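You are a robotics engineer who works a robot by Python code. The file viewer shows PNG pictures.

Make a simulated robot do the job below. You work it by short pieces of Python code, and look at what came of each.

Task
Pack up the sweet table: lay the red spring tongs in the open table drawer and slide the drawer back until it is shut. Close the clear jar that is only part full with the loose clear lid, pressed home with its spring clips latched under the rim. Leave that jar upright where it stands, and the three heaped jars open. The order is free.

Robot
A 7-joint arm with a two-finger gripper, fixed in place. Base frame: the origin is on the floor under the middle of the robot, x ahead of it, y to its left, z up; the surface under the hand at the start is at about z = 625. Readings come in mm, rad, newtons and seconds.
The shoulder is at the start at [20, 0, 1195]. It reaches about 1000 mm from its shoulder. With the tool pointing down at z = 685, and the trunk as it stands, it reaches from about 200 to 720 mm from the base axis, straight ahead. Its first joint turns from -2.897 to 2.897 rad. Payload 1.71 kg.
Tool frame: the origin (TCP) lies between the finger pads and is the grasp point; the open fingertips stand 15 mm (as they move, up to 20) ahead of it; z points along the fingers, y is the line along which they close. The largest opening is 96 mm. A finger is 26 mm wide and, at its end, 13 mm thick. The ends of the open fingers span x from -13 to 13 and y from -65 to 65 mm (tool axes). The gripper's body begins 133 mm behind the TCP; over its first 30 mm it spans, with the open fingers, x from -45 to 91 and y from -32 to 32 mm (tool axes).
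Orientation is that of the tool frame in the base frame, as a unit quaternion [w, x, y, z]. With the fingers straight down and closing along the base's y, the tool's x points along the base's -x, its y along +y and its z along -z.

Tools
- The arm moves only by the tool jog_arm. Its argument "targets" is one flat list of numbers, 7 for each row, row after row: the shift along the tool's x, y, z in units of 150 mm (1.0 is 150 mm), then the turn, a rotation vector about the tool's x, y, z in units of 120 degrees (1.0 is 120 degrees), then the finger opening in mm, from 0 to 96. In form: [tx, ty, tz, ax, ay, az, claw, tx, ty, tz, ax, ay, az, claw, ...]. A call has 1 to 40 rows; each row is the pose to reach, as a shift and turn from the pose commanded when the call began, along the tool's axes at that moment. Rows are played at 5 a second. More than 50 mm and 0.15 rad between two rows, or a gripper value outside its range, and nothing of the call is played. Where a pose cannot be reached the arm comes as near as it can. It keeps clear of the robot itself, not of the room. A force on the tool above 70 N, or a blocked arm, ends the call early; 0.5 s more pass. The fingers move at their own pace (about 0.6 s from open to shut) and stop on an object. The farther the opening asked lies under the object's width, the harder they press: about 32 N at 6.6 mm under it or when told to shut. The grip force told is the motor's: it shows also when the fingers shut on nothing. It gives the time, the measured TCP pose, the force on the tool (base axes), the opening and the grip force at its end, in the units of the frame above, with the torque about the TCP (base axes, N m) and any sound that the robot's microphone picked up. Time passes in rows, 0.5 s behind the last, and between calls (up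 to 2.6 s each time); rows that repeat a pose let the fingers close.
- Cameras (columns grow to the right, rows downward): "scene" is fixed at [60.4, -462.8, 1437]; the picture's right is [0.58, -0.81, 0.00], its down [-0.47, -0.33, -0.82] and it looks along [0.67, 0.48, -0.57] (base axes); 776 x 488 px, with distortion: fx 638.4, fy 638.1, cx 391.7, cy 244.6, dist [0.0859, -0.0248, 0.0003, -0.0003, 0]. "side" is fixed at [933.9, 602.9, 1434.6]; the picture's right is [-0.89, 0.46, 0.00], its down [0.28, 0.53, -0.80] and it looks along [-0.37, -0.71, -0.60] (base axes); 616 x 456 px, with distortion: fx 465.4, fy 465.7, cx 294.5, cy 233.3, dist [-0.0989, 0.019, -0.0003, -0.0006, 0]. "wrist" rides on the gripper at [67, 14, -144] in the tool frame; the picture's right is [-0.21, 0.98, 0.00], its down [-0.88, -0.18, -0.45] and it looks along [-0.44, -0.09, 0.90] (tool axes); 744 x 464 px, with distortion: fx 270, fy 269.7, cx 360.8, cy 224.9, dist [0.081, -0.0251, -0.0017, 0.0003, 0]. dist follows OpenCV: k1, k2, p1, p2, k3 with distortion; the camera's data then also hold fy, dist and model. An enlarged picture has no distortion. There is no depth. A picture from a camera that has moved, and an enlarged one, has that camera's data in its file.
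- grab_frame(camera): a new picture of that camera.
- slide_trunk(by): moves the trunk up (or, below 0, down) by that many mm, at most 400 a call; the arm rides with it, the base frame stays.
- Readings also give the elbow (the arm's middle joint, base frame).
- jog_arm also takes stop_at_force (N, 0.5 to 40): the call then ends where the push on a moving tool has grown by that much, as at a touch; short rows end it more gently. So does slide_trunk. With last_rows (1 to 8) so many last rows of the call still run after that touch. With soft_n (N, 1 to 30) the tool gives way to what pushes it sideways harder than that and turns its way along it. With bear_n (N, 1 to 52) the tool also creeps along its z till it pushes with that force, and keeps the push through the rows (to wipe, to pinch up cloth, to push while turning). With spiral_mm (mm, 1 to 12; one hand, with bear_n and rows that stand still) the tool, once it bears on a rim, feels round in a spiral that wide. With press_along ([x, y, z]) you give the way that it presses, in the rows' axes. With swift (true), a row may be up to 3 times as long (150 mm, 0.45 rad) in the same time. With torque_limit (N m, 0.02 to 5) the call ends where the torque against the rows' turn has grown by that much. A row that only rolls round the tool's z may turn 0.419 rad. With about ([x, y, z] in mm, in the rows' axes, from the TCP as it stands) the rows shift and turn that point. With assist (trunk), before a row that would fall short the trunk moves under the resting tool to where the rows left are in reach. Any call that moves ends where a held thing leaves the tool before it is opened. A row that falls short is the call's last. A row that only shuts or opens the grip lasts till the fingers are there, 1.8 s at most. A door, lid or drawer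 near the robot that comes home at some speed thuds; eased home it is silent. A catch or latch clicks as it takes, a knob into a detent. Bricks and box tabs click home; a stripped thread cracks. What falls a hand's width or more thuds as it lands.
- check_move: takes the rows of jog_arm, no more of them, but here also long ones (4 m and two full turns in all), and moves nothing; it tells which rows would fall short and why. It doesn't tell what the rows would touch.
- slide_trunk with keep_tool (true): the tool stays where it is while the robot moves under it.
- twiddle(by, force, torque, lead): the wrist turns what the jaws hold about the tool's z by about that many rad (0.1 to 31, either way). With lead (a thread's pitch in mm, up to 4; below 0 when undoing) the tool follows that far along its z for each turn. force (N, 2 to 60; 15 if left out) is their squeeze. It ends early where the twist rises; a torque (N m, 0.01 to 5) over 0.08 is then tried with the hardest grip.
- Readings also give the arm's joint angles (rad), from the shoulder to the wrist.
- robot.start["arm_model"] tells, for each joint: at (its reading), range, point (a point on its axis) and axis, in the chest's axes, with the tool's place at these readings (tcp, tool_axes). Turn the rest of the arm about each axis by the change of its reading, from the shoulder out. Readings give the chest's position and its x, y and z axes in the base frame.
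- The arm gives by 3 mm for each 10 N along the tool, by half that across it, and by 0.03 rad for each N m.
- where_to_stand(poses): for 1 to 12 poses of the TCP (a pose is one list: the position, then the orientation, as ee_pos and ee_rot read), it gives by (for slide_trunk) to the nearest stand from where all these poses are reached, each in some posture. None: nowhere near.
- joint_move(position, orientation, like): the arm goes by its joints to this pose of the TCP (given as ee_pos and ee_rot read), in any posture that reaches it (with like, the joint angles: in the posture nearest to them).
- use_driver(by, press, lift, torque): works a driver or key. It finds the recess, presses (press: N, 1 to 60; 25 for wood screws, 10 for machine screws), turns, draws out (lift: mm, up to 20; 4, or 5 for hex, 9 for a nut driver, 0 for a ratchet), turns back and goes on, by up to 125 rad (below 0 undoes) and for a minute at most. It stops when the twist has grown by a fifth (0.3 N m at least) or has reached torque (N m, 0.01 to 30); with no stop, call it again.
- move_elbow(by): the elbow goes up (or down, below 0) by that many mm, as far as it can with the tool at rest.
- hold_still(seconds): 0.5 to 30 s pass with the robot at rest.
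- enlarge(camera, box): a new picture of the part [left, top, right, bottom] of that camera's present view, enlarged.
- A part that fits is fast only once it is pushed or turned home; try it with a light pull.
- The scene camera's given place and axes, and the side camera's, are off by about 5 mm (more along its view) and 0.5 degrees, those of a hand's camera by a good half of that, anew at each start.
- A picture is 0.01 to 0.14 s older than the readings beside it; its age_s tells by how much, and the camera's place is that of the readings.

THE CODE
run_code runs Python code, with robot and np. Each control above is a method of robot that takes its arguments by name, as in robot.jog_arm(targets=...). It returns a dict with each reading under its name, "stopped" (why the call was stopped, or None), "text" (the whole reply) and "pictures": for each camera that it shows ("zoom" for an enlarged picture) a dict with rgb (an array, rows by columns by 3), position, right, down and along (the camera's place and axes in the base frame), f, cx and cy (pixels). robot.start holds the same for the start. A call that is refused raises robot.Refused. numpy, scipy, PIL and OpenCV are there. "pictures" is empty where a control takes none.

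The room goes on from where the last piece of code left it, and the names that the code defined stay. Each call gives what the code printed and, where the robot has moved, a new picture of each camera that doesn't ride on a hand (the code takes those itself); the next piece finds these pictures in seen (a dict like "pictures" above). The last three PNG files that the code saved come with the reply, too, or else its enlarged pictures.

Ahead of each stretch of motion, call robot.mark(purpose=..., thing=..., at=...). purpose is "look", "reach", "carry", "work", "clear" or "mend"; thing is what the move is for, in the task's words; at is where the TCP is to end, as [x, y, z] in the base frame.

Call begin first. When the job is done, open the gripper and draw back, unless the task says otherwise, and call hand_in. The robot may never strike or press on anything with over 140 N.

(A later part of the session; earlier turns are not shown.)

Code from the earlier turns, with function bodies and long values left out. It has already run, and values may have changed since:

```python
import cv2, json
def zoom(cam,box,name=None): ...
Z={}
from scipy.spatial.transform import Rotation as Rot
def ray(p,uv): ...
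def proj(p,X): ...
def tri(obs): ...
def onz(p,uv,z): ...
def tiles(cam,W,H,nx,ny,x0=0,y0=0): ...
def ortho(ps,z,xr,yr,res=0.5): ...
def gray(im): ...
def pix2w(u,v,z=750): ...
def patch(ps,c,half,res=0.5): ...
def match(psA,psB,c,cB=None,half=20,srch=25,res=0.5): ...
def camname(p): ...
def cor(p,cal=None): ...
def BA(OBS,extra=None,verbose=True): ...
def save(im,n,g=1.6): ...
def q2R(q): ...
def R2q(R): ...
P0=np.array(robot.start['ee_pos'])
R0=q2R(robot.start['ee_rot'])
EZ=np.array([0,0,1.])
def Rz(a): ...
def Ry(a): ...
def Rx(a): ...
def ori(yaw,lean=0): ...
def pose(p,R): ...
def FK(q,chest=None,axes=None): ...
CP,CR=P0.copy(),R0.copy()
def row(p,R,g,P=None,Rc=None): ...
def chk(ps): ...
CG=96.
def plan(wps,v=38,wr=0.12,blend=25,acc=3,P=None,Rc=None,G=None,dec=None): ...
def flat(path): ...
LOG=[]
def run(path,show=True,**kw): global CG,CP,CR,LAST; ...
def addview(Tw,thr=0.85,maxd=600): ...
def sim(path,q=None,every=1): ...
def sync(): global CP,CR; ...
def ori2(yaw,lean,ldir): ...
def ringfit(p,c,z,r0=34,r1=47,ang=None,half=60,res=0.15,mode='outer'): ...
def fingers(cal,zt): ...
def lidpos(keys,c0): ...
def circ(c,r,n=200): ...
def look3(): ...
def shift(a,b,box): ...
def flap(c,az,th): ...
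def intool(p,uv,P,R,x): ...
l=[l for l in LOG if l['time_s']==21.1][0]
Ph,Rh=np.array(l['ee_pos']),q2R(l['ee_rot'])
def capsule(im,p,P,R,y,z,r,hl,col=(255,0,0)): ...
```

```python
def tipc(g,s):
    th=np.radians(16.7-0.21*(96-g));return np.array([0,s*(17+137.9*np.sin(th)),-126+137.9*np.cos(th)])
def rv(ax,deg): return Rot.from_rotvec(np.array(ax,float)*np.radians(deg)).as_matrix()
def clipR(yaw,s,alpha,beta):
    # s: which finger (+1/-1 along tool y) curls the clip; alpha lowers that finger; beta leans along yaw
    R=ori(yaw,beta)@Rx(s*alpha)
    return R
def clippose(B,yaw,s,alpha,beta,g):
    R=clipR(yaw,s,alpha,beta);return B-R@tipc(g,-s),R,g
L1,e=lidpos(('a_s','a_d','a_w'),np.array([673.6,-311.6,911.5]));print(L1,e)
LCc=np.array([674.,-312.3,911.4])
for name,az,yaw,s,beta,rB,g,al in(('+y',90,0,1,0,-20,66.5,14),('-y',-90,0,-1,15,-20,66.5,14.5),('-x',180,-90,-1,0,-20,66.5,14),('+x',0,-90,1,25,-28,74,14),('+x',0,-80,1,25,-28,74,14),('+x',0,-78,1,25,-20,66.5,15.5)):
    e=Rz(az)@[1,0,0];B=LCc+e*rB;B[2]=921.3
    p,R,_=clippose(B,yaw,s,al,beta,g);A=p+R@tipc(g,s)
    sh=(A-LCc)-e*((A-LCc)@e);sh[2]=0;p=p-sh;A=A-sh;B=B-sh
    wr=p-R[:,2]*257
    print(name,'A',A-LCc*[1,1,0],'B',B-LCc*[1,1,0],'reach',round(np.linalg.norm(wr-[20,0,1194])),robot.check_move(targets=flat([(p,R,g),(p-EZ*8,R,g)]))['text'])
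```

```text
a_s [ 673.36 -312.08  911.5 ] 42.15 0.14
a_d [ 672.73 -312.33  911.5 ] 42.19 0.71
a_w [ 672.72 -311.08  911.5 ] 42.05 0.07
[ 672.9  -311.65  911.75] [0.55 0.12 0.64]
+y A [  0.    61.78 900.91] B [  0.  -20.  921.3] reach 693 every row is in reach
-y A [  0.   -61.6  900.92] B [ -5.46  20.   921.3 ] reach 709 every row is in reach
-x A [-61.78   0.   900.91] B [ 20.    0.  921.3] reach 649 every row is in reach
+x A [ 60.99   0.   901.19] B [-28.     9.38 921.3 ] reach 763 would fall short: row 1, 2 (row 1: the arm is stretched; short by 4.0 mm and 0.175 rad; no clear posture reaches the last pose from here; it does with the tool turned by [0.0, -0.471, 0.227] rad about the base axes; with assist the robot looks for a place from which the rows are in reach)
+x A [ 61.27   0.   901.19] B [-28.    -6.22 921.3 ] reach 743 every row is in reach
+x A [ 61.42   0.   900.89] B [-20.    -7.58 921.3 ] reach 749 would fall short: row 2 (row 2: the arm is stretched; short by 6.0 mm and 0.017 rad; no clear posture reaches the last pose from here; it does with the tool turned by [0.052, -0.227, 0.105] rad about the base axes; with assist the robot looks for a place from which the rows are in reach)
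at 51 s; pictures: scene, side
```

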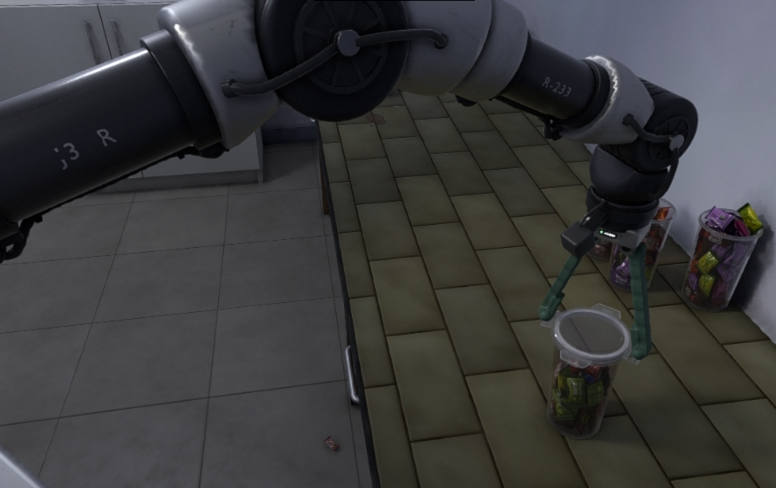

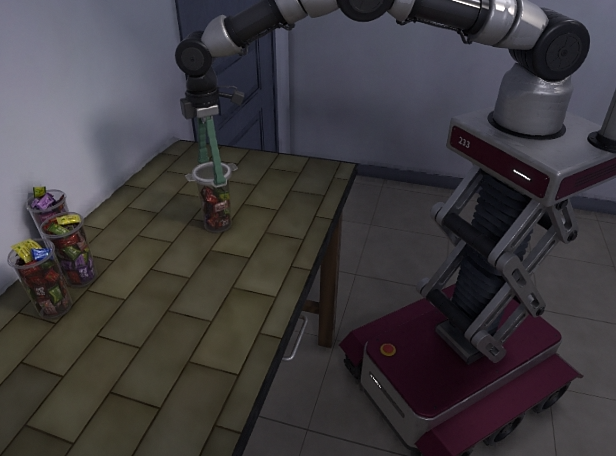

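```python
LCc=np.array([673.5,-311.8,911.4])
e=np.array([0,1.,0]);B=LCc-e*20.5;B[2]=921.3
p,R,g=clippose(B,0,1,1,0,66.5)
robot.mark(purpose='reach',thing='spring clips',at=[float(v) for v in p])
pa=[(CP+EZ*5,CR,96),(CP+[0,2,12],CR,93),(CP+[0,10,16],R,80),(p+[0,-3,6],R,68),(p+EZ*3,R,66.5)]
r=run(pa);sync()
print('B',CP+CR@tipc(r['gripper_width'],-1)-LCc*[1,1,0],'A',CP+CR@tipc(r['gripper_width'],1)-LCc*[1,1,0])
r=run([(CP-EZ*d,CR,66.5) for d in(1.5,3,4.5,6,7.5,9,10.5)],stop_at_force=4);sync()
def tips(): 
    g=LAST['gripper_width'];print('tip-',CP+CR@tipc(g,-1)-LCc*[1,1,0],'tip+',CP+CR@tipc(g,1)-LCc*[1,1,0])
tips()
def look3():
    Z['a_w']=zoom('wrist',[200,80,550,330]);save(Z['a_w']['rgb'],'a.png')
    Z['a_s']=zoom('scene',[520,285,670,385]);save(Z['a_s']['rgb'],'b.png',1.8)
    Z['a_d']=zoom('side',[170,145,255,205]);save(Z['a_d']['rgb'],'c.png',1.8)
look3()
print(lidpos(('a_s','a_d','a_w'),LCc))
```

```text
time_s: 52.6
ee_pos: [674.2, -289.7, 933.7]
ee_rot: [-0.005, -0.002, 1.0, -0.01]
force: [0.2, -1.6, -0.2]
moment: [-0.01, 0.0, 0.0]
gripper_width: 68.2
grasp_force: 0.1
joint angles: [0.339, 1.147, -0.199, 0.925, 0.19, 1.068, -0.515]
elbow: [376.8, -136.6, 1326.0]
joints allow a turn about the tool's z of: [3.665, -2.793]
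trunk travel left (down, up): [-275.0, 111.0]
chest position: [20.2, 0.5, 1194.3]
chest axes: [[0.9999, 0.0, -0.0168], [0.0, 1.0, 0.0], [0.0168, 0.0, 0.9999]] 
stopped: None cmd [ 673.5  -290.    933.15] err [0.7  0.3  0.55] [-0.15  0.57  0.22]
B [  0.78 -21.07 925.13] A [  0.43  64.89 923.41]
time_s: 54.1
ee_pos: [673.0, -289.2, 930.8]
ee_rot: [-0.005, -0.002, 1.0, -0.01]
force: [0.1, 0.1, 1.4]
moment: [-0.02, 0.0, 0.0]
gripper_width: 68.2
grasp_force: 0.0
joint angles: [0.34, 1.15, -0.199, 0.929, 0.19, 1.063, -0.515]
elbow: [377.5, -133.0, 1324.1]
joints allow a turn about the tool's z of: [3.665, -2.793]
trunk travel left (down, up): [-275.0, 111.0]
chest position: [20.0, 0.5, 1194.3]
chest axes: [[0.9999, 0.0, -0.0166], [0.0, 1.0, 0.0], [0.0166, 0.0, 0.9999]]
stopped in row 5: the force on the tool changed by as much as was asked; the commanded pose now lies on the row's line, as far along as the tool got 
stopped: stopped in row 5: the force on the tool changed by as much as was asked; the commanded pose now lies on the row's line, as far along as the tool got cmd [ 674.2 -289.7  923.2] err [-1.2  0.5  7.6] [0. 0. 0.]
tip- [ -0.42 -20.57 922.23] tip+ [ -0.77  65.39 920.51]
a_s [ 674.03 -312.47  911.4 ] 42.06 0.13
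a_d [ 673.51 -312.25  911.4 ] 42.16 0.44
a_w [ 675.31 -312.39  911.4 ] 42.39 0.11
(array([ 674.28, -312.25,  911.61]), array([0.36, 0.71, 0.89]))
at 54 s; pictures: scene, side, a.png, b.png, c.png
```

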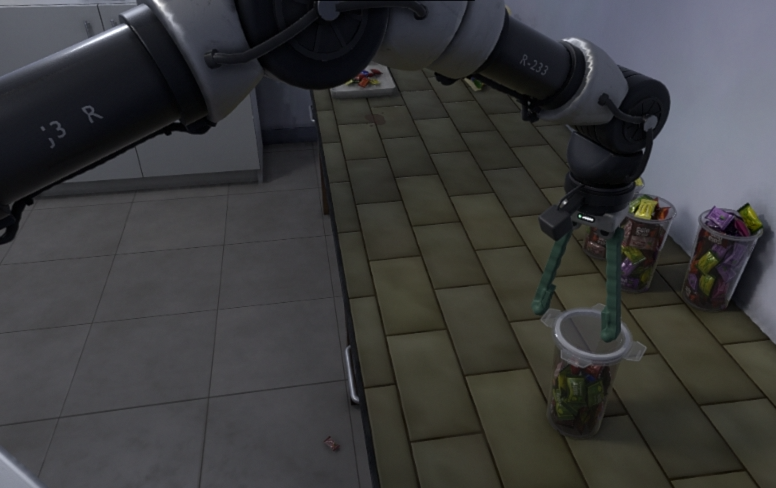

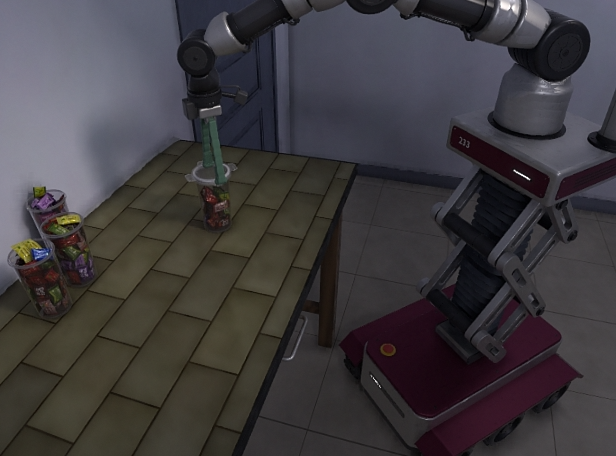

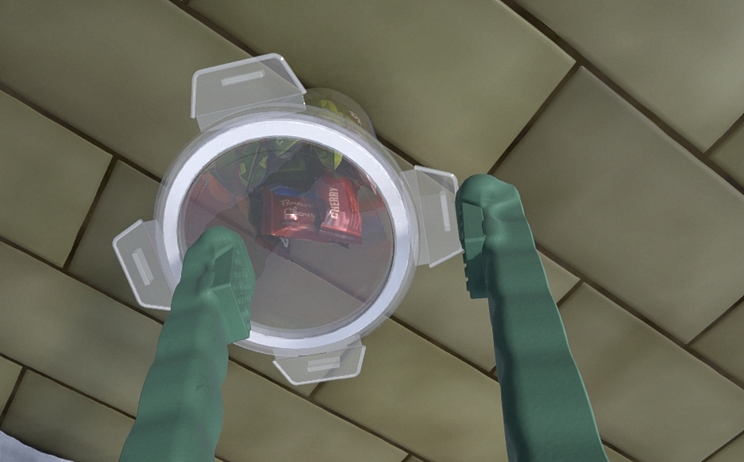

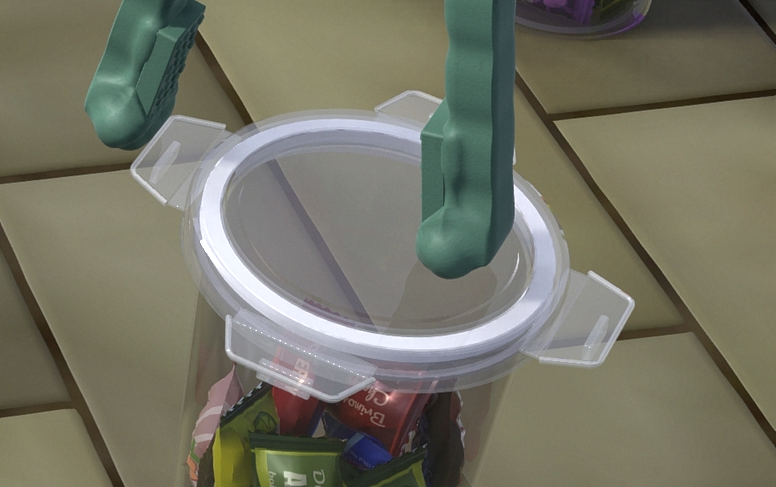

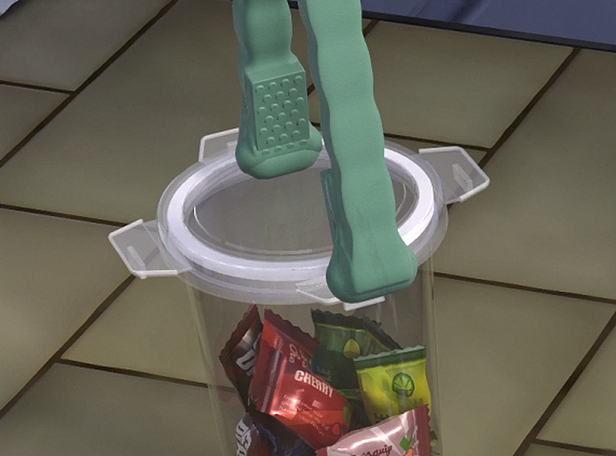

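```python
def curl(s,g0,g1,g2,dz=20.8,press=7,n=5):
    """roll about the resting fingertip (-s) so that fingertip s sinks dz under it, then pinch from g1 to g2"""
    B0=CP+CR@tipc(g0,-s);ydir=CR[:,1]*s;eh=ydir*[1,1,0];eh/=np.linalg.norm(eh)
    def ang(g):
        a=np.linspace(0,25,251);d=[(CR@Rx(s*x)@(tipc(g,s)-tipc(g,-s)))[2] for x in a];return float(np.interp(dz,-np.array(d),a))
    def ps(a,g,pr):
        R=CR@Rx(s*a);return (B0+eh*8*np.radians(a)-EZ*pr-R@tipc(g,-s),R,g)
    a1=ang(g1);out=[ps(0.5,g1,press*0.6)]+[ps(a1*f,g1,press) for f in(0.15,0.35,0.55,0.75,0.9,1)]
    gm=(g1+g2)/2-0.5
    p,R,_=ps(ang(gm),gm,press);out+=[(p,R,g2),(p,R,g2)]
    return out
pa=curl(1,68.2,64,58)
robot.mark(purpose='work',thing='spring clips',at=[float(v) for v in pa[-1][0]+EZ*7])
r=run(pa);sync();tips();look3()
print(lidpos(('a_s','a_d','a_w'),LCc))
```

```text
time_s: 56.0
ee_pos: [672.8, -289.6, 922.2]
ee_rot: [0.001, -0.001, 0.991, -0.137]
force: [0.7, 0.3, 12.6]
moment: [-0.24, 0.01, -0.03]
gripper_width: 59.7
grasp_force: 6.1
joint angles: [0.169, 1.121, -0.349, 1.105, 0.079, 0.838, -0.358]
elbow: [393.0, -79.0, 1336.7]
joints allow a turn about the tool's z of: [3.665, -3.142]
trunk travel left (down, up): [-275.0, 111.0]
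chest position: [18.8, 0.2, 1195.1]
chest axes: [[0.9999, 0.0, -0.0158], [0.0, 1.0, -0.0002], [0.0158, 0.0002, 0.9999]]
heard: click 
stopped: None cmd [ 672.91 -289.94  914.58] err [-0.11  0.34  7.62] [-0.34 -0.67 -0.09]
tip- [ -0.61 -17.86 922.92] tip+ [ -0.74  56.74 901.89]
a_s [ 674.03 -312.73  911.4 ] 42.03 0.13
a_d [ 673.68 -312.3   911.4 ] 42.16 0.3
a_w [ 674.96 -313.13  911.4 ] 42.22 0.08
(array([ 674.15, -312.67,  911.55]), array([0.17, 0.58, 0.69]))
at 56 s; pictures: scene, side, a.png, b.png, c.png
```

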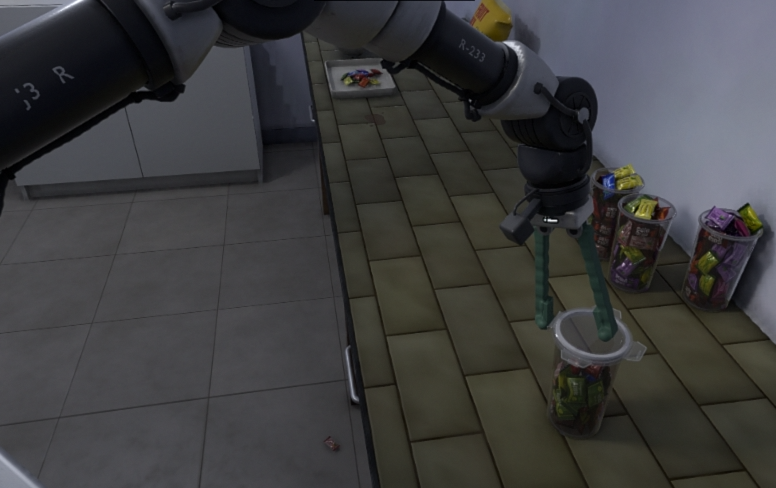

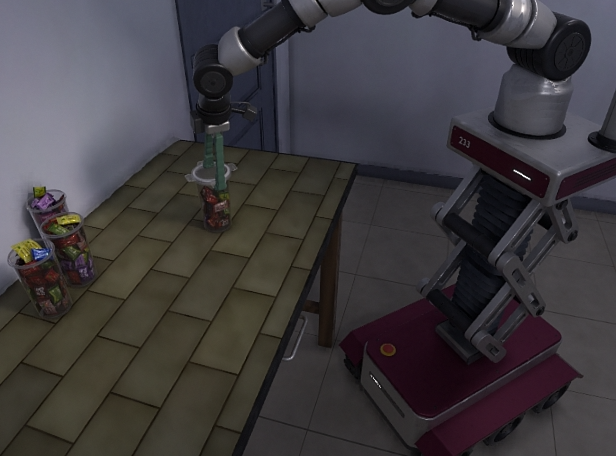

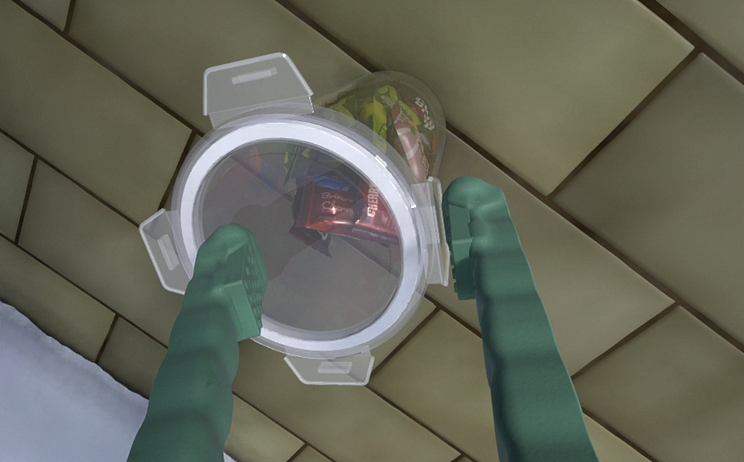

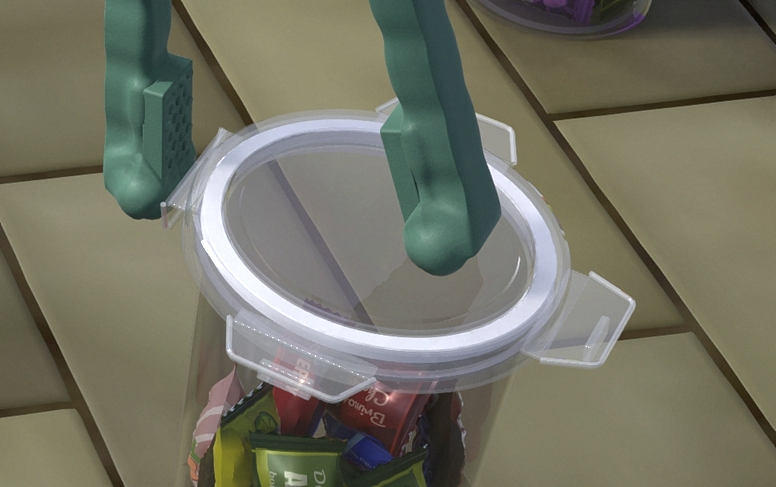

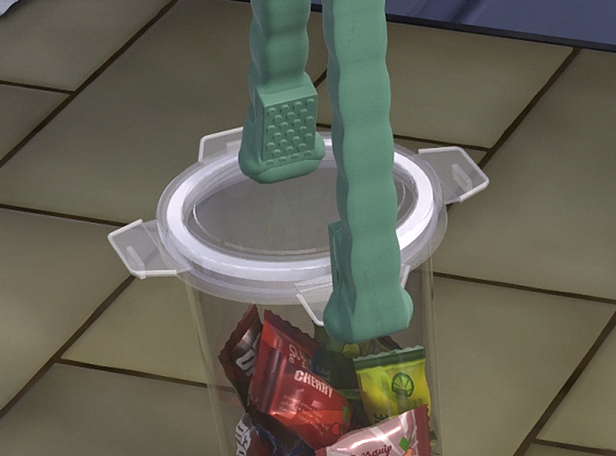

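```python
def goto_clip(s_old,B,yaw,s,beta,g,mid=None):
    global CP,CR,CG
    gm=LAST['gripper_width'];Bold=CP+CR@tipc(gm,-s_old)
    CP,CR=pa[-1][0].copy(),pa[-1][1].copy()
    Bc=CP+CR@tipc(gm,-s_old);go=gm+7
    rows=[(Bc+EZ*3-CR@tipc(go,-s_old),CR,go)]
    R1=CR@Rx(-s_old*2);rows.append((Bc+EZ*11-R1@tipc(go,-s_old),R1,go))
    R2=CR@Rx(-s_old*8);rows.append((Bc+EZ*21-R2@tipc(go,-s_old),R2,go+1))
    p,R,_=clippose(B,yaw,s,1,beta,g)
    rest=plan([(p+EZ*14,R,g),(p+EZ*3,R,g)],v=22,wr=0.14,blend=5,acc=1,dec=2,P=rows[-1][0],Rc=R2,G=g)
    rows+=rest
    for p_,R_,g_ in rows: print((p_+R_@tipc(g_,-1)-LCc*[1,1,0]).round(1),(p_+R_@tipc(g_,1)-LCc*[1,1,0]).round(1),g_)
    return rows,p
def touch(g):
    r=run([(CP-EZ*d,CR,g) for d in(1.5,3,4.5,6,7.5,9,10.5,12)],stop_at_force=4);sync();tips();return r
LCc=np.array([674.2,-312.6,911.4])
B=LCc+[2,20,0];B[2]=922.2+6*np.sin(np.radians(12))
rows,p=goto_clip(1,B,0,-1,12,64)
t=robot.check_move(targets=flat(rows))['text'];print(t)
if t.startswith('every'):
    robot.mark(purpose='reach',thing='spring clips',at=[float(v) for v in p])
    r=run(rows);sync();tips()
    touch(64);look3();print(lidpos(('a_s','a_d','a_w'),LCc))
```

```text
[ -1.1 -17.4 918.1] [ -1.7  64.  895.6] 66.7
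[ -1.1 -17.4 926.1] [ -1.6  64.8 906.5] 66.7
[ -1.1 -17.9 936.2] [ -1.6  66.9 925.2] 67.7
[ -0.5 -26.7 935.7] [ -0.6  54.7 927.9] 64.0
[  1.1 -47.9 935.9] [  1.1  33.9 933.6] 64.0
[  2.2 -60.9 932.3] [  1.9  20.9 933.5] 64.0
[  2.3 -61.8 925.1] [  2.   20.  926.4] 64.0
every row is in reach
time_s: 57.9
ee_pos: [675.3, -331.9, 933.2]
ee_rot: [0.106, 0.002, 0.994, 0.008]
force: [0.0, 0.1, 0.9]
moment: [-0.03, -0.01, -0.01]
gripper_width: 63.7
grasp_force: 0.0
joint angles: [0.489, 1.073, -0.077, 1.1, 0.272, 0.798, -0.688]
elbow: [348.0, -175.3, 1355.0]
joints allow a turn about the tool's z of: [4.014, -2.793]
trunk travel left (down, up): [-275.0, 111.0]
chest position: [19.8, 1.3, 1194.0]
chest axes: [[0.9999, 0.0, -0.0166], [0.0, 1.0, -0.0002], [0.0166, 0.0002, 0.9999]] 
stopped: None cmd [ 674.31 -333.66  935.35] err [ 0.99  1.76 -2.15] [-0.04 -0.17 -0.34]
tip- [  3.08 -59.89 922.92] tip+ [  3.27  21.6  924.25]
time_s: 59.3
ee_pos: [676.5, -331.8, 932.1]
ee_rot: [0.106, 0.002, 0.994, 0.008]
force: [-0.5, 0.3, 0.2]
moment: [0.04, 0.0, -0.03]
gripper_width: 63.7
grasp_force: 0.4
joint angles: [0.489, 1.075, -0.075, 1.098, 0.272, 0.796, -0.688]
elbow: [347.9, -176.7, 1350.7]
joints allow a turn about the tool's z of: [4.014, -2.793]
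trunk travel left (down, up): [-275.0, 111.0]
chest position: [19.9, 1.1, 1194.0]
chest axes: [[0.9999, 0.0, -0.0166], [0.0, 1.0, 0.0], [0.0166, 0.0, 0.9999]]
stopped in row 5: the force on the tool changed by as much as was asked; the commanded pose now lies on the row's line, as far along as the tool got 
stopped: stopped in row 5: the force on the tool changed by as much as was asked; the commanded pose now lies on the row's line, as far along as the tool got cmd [ 675.3 -331.9  921.2] err [ 1.2  0.1 10.9] [0. 0. 0.]
tip- [  4.28 -59.79 921.82] tip+ [  4.47  21.7  923.15]
a_s [ 674.05 -312.31  911.4 ] 42.06 0.13
a_d [ 673.48 -312.2   911.4 ] 42.32 0.2
a_w [ 674.31 -313.16  911.4 ] 42.25 0.07
(array([ 673.79, -312.66,  911.54]), array([0.3 , 0.5 , 0.64]))
at 59 s; pictures: scene, side, a.png, b.png, c.png
```

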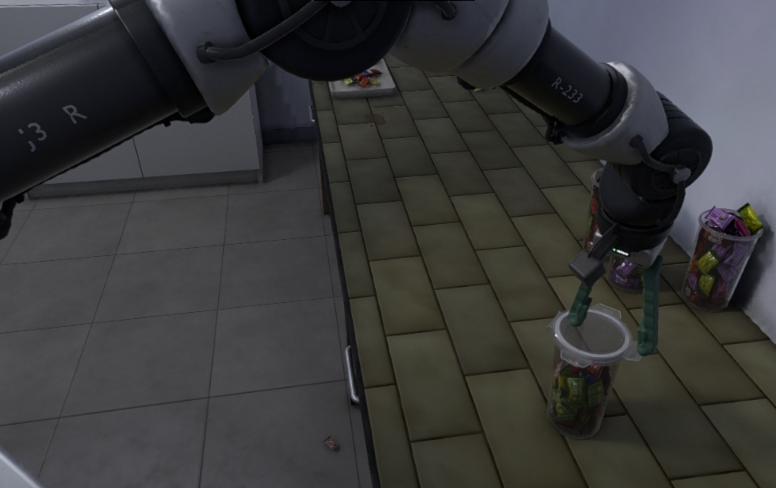

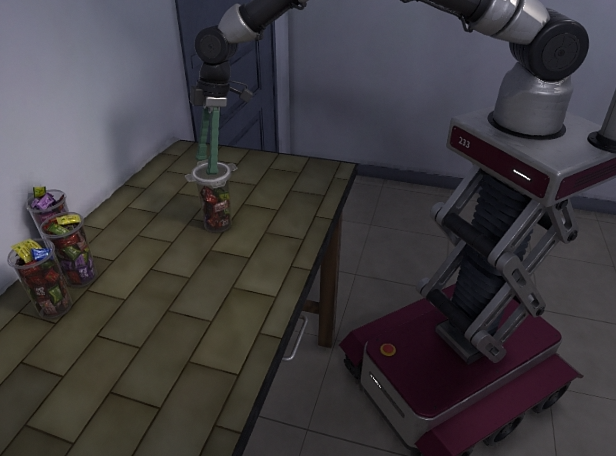

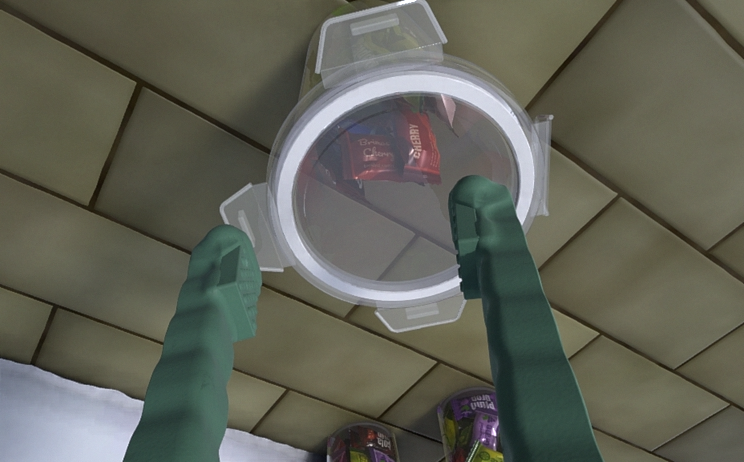

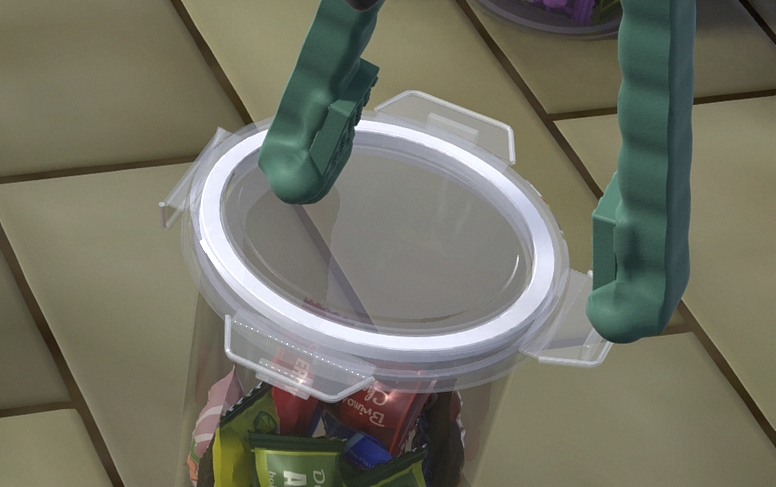

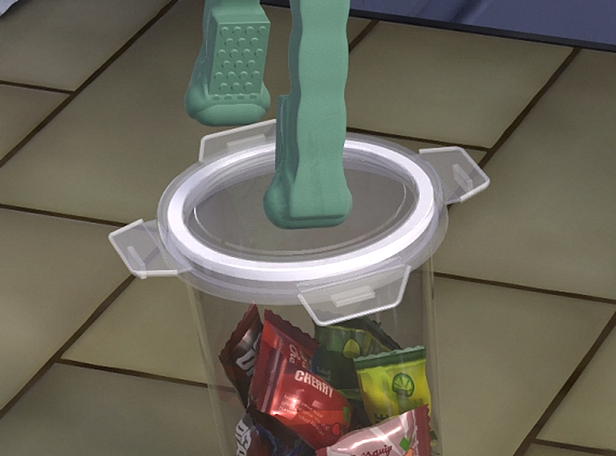

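```python
pa=curl(-1,63.7,67,60.3)
t=robot.check_move(targets=flat(pa))['text'];print(t)
if t.startswith('every'):
    robot.mark(purpose='work',thing='spring clips',at=[float(v) for v in pa[-1][0]+EZ*7])
    r=run(pa);sync();tips();look3()
    print(lidpos(('a_s','a_d','a_w'),LCc))
```

```text
every row is in reach
time_s: 61.4
ee_pos: [677.4, -335.8, 922.0]
ee_rot: [0.108, -0.012, 0.984, 0.14]
force: [-0.4, 0.7, 14.6]
moment: [0.48, 0.09, -0.02]
gripper_width: 61.3
grasp_force: 8.8
joint angles: [0.628, 1.248, 0.056, 0.78, 0.347, 1.115, -0.792]
elbow: [339.3, -230.8, 1287.0]
joints allow a turn about the tool's z of: [3.84, -2.443]
trunk travel left (down, up): [-275.0, 111.0]
chest position: [18.0, -0.1, 1193.8]
chest axes: [[0.9999, 0.0, -0.0157], [0.0, 1.0, -0.0006], [0.0157, 0.0006, 0.9999]]
heard: click 
stopped: None cmd [ 678.65 -334.55  915.07] err [-1.25 -1.25  6.93] [ 0.97 -0.31  0.16]
tip- [  7.43 -58.4  901.79] tip+ [  3.17  17.59 923.38]
a_s [ 674.07 -312.6   911.4 ] 42.02 0.12
a_d [ 673.64 -312.24  911.4 ] 42.27 0.17
a_w [ 674.74 -312.41  911.4 ] 42.33 0.06
(array([ 674.05, -312.5 ,  911.55]), array([0.15, 0.48, 0.48]))
at 61 s; pictures: scene, side, a.png, b.png, c.png
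```

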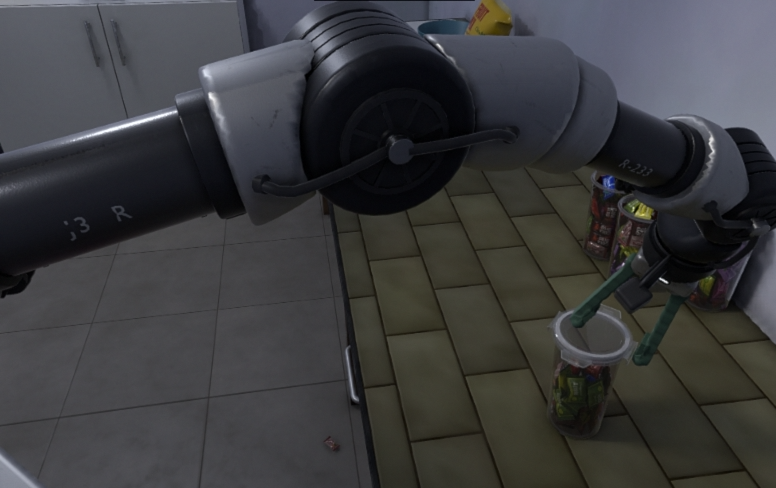

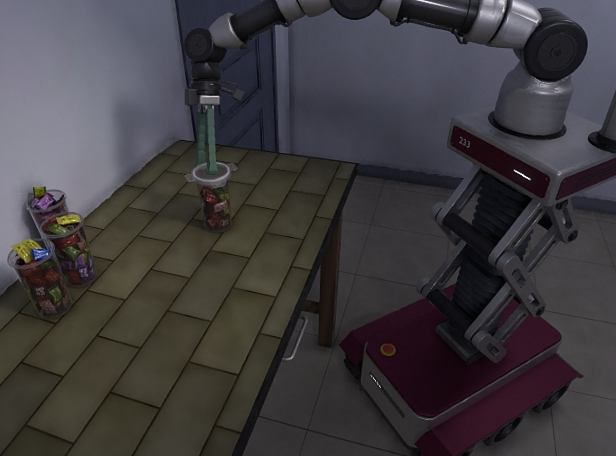

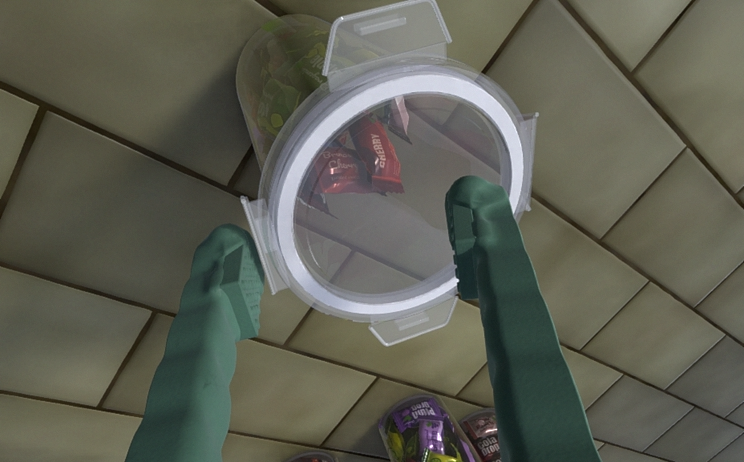

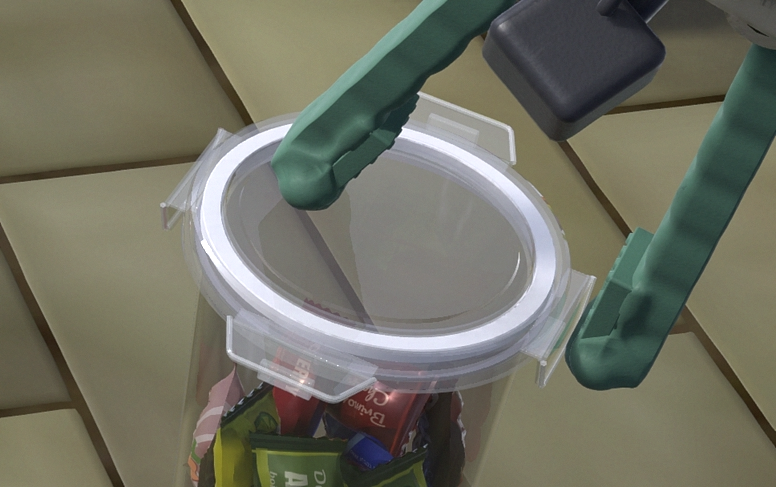

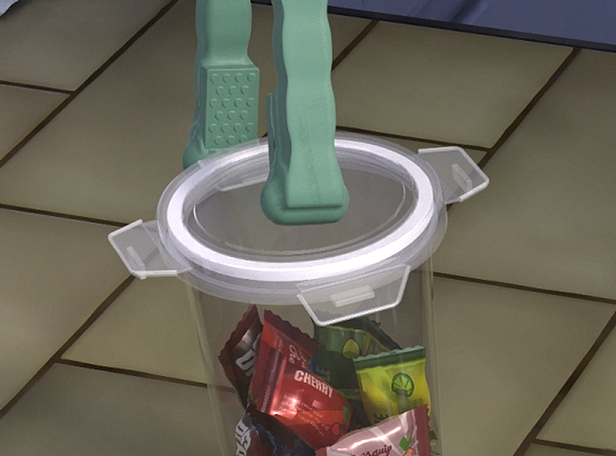

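```python
def trial(az,yaw,s,beta,g1,g2,rA=61.3,toff=0,dz=20.8):
    global CP,CR
    keep=CP,CR
    e=Rz(az)@[1,0,0];t=Rz(az)@[0,1,0];B=LCc-e*25;B[2]=922.2+5*np.sin(np.radians(beta))
    for it in range(2):
        CP,CR,_=clippose(B,yaw,s,1,beta,g1);rows=curl(s,g1,g1,g2,dz=dz)
        p,R,g=rows[-3];A=p+R@tipc(g,s)-LCc
        if it==0: B=B+e*(rA-A@e)+t*(toff-A@t)
    A0=CP+CR@tipc(g1,s)-LCc*[1,1,0]
    CP,CR=keep
    p,R,g=rows[-1];fl=np.radians(15.5-.21*(96-g));d=R@np.array([0,-s*np.sin(fl),-np.cos(fl)])
    print(yaw,beta,g1,'B',B-LCc*[1,1,0],'A0',A0,'undercut',round(np.degrees(np.arctan2(d@e,d[2])),1),'reach',round(np.linalg.norm(p-R[:,2]*257-[20,0,1194])),robot.check_move(targets=flat(rows))['text'][:100])
    return B
for yaw,beta,g1 in((-80,25,71),(-77,25,71),(-75,25,71),(-80,30,71),(-78,30,71),(-80,30,76),(-78,25,76),(-80,25,76),(-76,20,76)):
    trial(0,yaw,1,beta,g1,g1-7,rA=62,toff=-4,dz=20)
```

```text
-80 25 71 B [-26.12 -10.05 924.31] A0 [ 61.38   4.71 922.91] undercut 2.2 reach 750 every row is in reach
-77 25 71 B [-25.68 -14.66 924.31] A0 [ 60.93   4.67 922.91] undercut 0.8 reach 744 every row is in reach
-75 25 71 B [-25.26 -17.71 924.31] A0 [ 60.62   4.62 922.91] undercut -0.2 reach 740 every row is in reach
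-80 30 71 B [-26.34  -7.83 924.7 ] A0 [ 61.19   6.81 923.36] undercut 2.3 reach 745 every row is in reach
-78 30 71 B [-26.15 -10.91 924.7 ] A0 [ 60.81   6.78 923.36] undercut 1.1 reach 741 every row is in reach
-80 30 76 B [-31.26  -8.7  924.7 ] A0 [ 61.14   6.76 923.28] undercut 0.1 reach 739 every row is in reach
-78 25 76 B [-30.73 -14.16 924.31] A0 [ 61.04   4.64 922.83] undercut -0.8 reach 740 every row is in reach
-80 25 76 B [-31.03 -10.92 924.31] A0 [ 61.34   4.67 922.83] undercut 0.2 reach 744 every row is in reach
-76 20 76 B [-29.94 -19.41 923.91] A0 [ 61.09   2.71 922.37] undercut -1.0 reach 745 every row is in reach
at 61 s; pictures: scene, side
```

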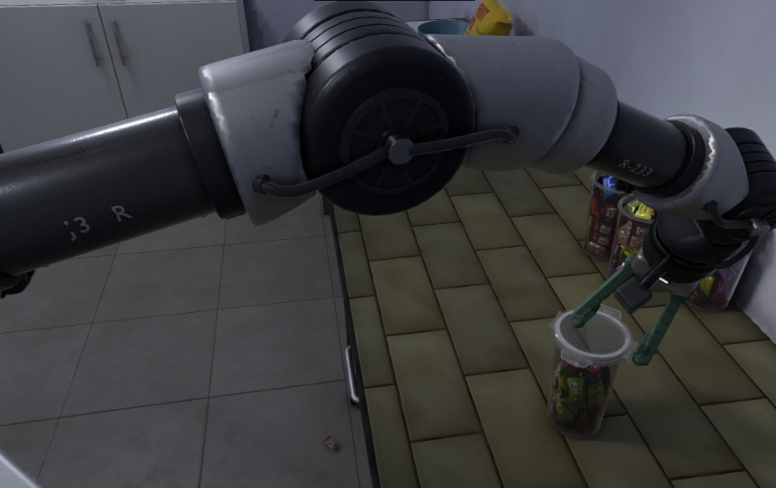

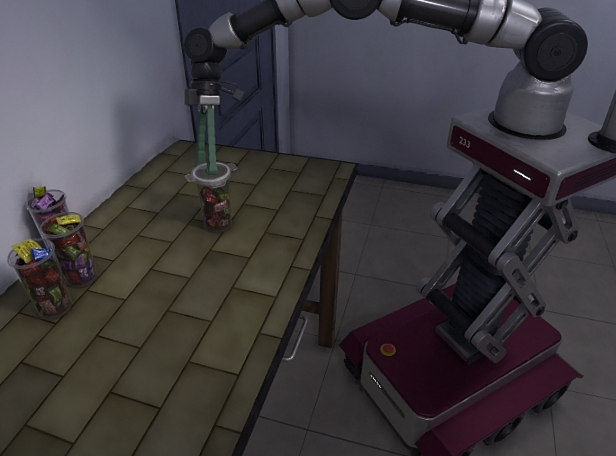

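```python
B=trial(0,-78,1,30,71,64.5,rA=62.7,toff=-6,dz=20)
rows,p=goto_clip(-1,B+EZ*1.5,-78,1,30,71)
t=robot.check_move(targets=flat(rows))['text'];print(t)
if t.startswith('every'):
    robot.mark(purpose='reach',thing='spring clips',at=[float(v) for v in p])
    r=run(rows);sync();tips()
    touch(71);look3();print(lidpos(('a_s','a_d','a_w'),LCc))
```

```text
-78 30 71 B [-25.45 -12.91 924.7 ] A0 [ 61.51   4.78 923.36] undercut 0.9 reach 742 every row is in reach
[  8.8 -64.2 896.6] [  4.5  18.9 918.8] 68.3
[  8.2 -65.  907.5] [  4.5  18.9 926.8] 68.3
[  6.3 -67.  926.2] [  4.5  19.3 936.9] 69.3
[  4.3 -67.1 927.2] [  7.9  21.1 936.9] 71.0
[  0.4 -64.9 929. ] [ 14.8  22.4 936.3] 71.0
[ -3.6 -62.  930.8] [ 21.5  23.  935.8] 71.0
[ -7.5 -58.4 932.5] [ 28.   22.9 935.5] 71.0
[-11.1 -54.2 934. ] [ 34.1  22.1 935.3] 71.0
[-14.5 -49.4 935.4] [ 39.9  20.7 935.3] 71.0
[-17.6 -44.  936.6] [ 45.1  18.8 935.5] 71.0
[-20.3 -38.1 937.7] [ 49.8  16.4 935.9] 71.0
[-22.4 -31.7 938.6] [ 53.9  13.5 936.4] 71.0
[-24.1 -24.9 939.4] [ 57.4  10.4 937.2] 71.0
[-25.1 -17.7 939.9] [ 60.1   7.1 938.1] 71.0
[-25.4 -13.2 936. ] [ 61.4   4.9 934.6] 71.0
[-25.4 -12.9 929.2] [ 61.5   4.8 927.9] 71.0
every row is in reach
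time_s: 65.0
ee_pos: [691.0, -315.1, 935.4]
ee_rot: [0.196, 0.608, 0.75, -0.169]
force: [-0.8, -0.7, 0.0]
moment: [0.02, 0.01, -0.02]
gripper_width: 71.7
grasp_force: 0.0
joint angles: [-0.094, 1.222, -0.813, 1.197, 0.431, 0.672, 0.885]
elbow: [406.5, 9.6, 1308.7]
joints allow a turn about the tool's z of: [2.443, -4.712]
trunk travel left (down, up): [-275.0, 111.0]
chest position: [19.4, 0.7, 1194.4]
chest axes: [[0.9999, 0.0, -0.017], [0.0, 1.0, 0.0], [0.017, 0.0, 0.9999]] 
stopped: None cmd [ 691.44 -312.16  936.46] err [-0.44 -2.94 -1.06] [0.   0.   0.21]
tip- [-26.18 -16.04 928.21] tip+ [ 61.39   2.1  926.85]
time_s: 66.6
ee_pos: [689.7, -314.2, 931.8]
ee_rot: [0.195, 0.607, 0.752, -0.17]
force: [-0.1, -0.4, 2.4]
moment: [-0.01, 0.09, 0.0]
gripper_width: 71.7
grasp_force: 0.1
joint angles: [-0.093, 1.227, -0.812, 1.196, 0.431, 0.67, 0.887]
elbow: [410.0, 12.1, 1307.0]
joints allow a turn about the tool's z of: [2.443, -4.712]
trunk travel left (down, up): [-275.0, 111.0]
chest position: [19.1, 0.8, 1194.4]
chest axes: [[0.9999, 0.0, -0.0166], [0.0, 1.0, -0.0001], [0.0166, 0.0001, 0.9999]]
stopped in row 5: the force on the tool changed by as much as was asked; the commanded pose now lies on the row's line, as far along as the tool got 
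stopped: stopped in row 5: the force on the tool changed by as much as was asked; the commanded pose now lies on the row's line, as far along as the tool got cmd [ 691.  -315.1  923.4] err [-1.3  0.9  8.4] [0.   0.22 0.18]
tip- [-27.47 -15.28 924.78] tip+ [ 60.04   3.14 923.08]
a_s [ 673.64 -312.84  911.4 ] 42.22 0.14
a_d [ 673.15 -312.77  911.4 ] 42.23 0.18
a_w [ 673.89 -311.86  911.4 ] 43.16 0.6
(array([ 673.62, -312.6 ,  911.27]), array([0.29, 0.44, 0.46]))
at 67 s; pictures: scene, side, a.png, b.png, c.png
```

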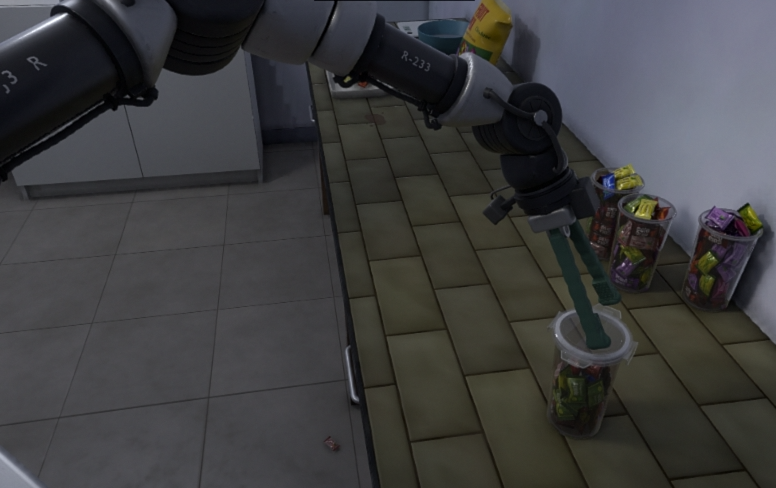

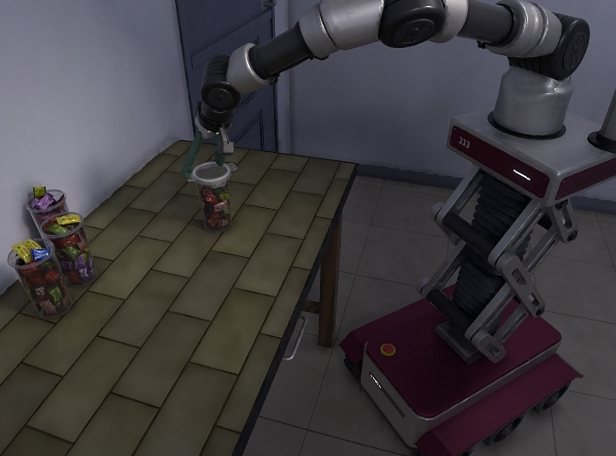

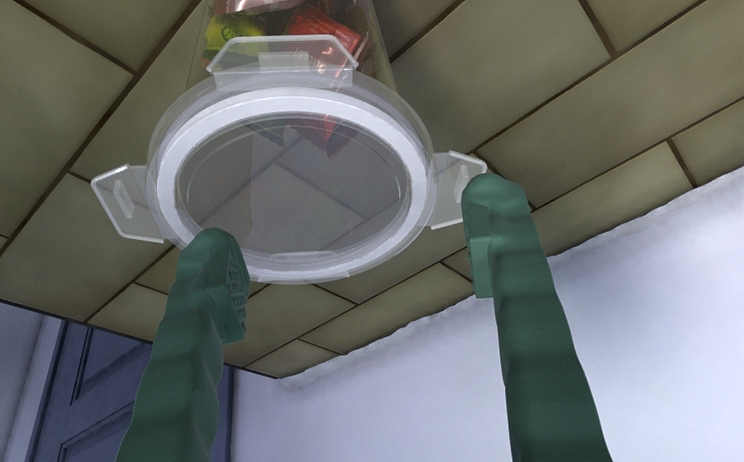

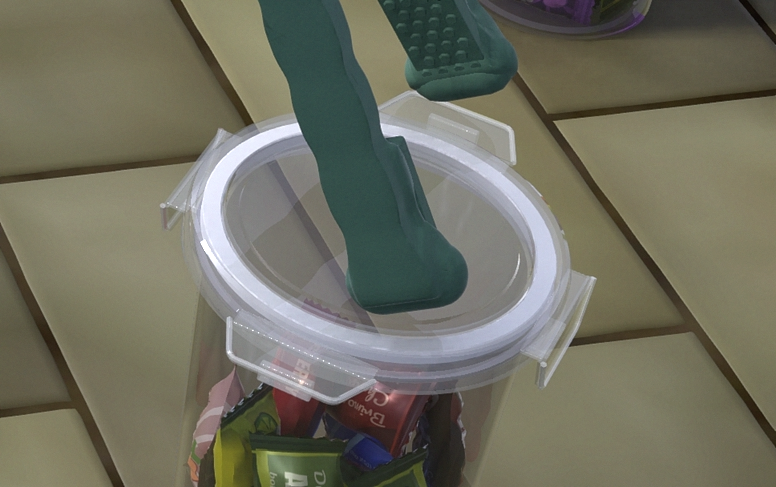

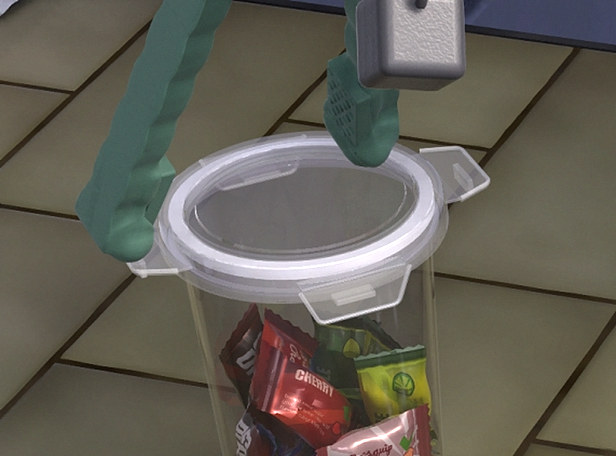

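```python
pa=curl(1,71.7,74.2,66.3,dz=20.5,press=6.5)
t=robot.check_move(targets=flat(pa))['text'];print(t)
if t.startswith('every'):
    robot.mark(purpose='work',thing='spring clips',at=[float(v) for v in pa[-1][0]+EZ*7])
    r=run(pa);sync();tips();look3()
    print(lidpos(('a_s','a_d'),LCc))
```

```text
every row is in reach
time_s: 68.9
ee_pos: [691.4, -320.2, 922.4]
ee_rot: [0.113, 0.629, 0.72, -0.269]
force: [2.1, 1.0, 14.5]
moment: [0.01, 0.22, -0.07]
gripper_width: 68.3
grasp_force: 8.7
joint angles: [0.016, 1.445, -0.908, 0.681, 0.337, 1.185, 1.093]
elbow: [422.0, -33.2, 1221.1]
joints allow a turn about the tool's z of: [1.92, -4.363]
trunk travel left (down, up): [-275.0, 111.0]
chest position: [18.6, 1.1, 1195.8]
chest axes: [[0.9999, 0.0, -0.016], [0.0, 1.0, -0.0005], [0.016, 0.0005, 0.9999]]
heard: click 
stopped: None cmd [ 692.59 -319.21  915.77] err [-1.19 -0.99  6.63] [-0.3   0.64 -0.73]
tip- [-26.09 -15.31 925.15] tip+ [ 57.17  -9.87 904.02]
a_s [ 672.61 -313.37  911.4 ] 42.24 0.44
a_d [ 674.33 -312.81  911.4 ] 44.12 1.41
(array([ 673.92, -313.34,  910.74]), array([0.38, 0.38]))
at 69 s; pictures: scene, side, a.png, b.png, c.png
```

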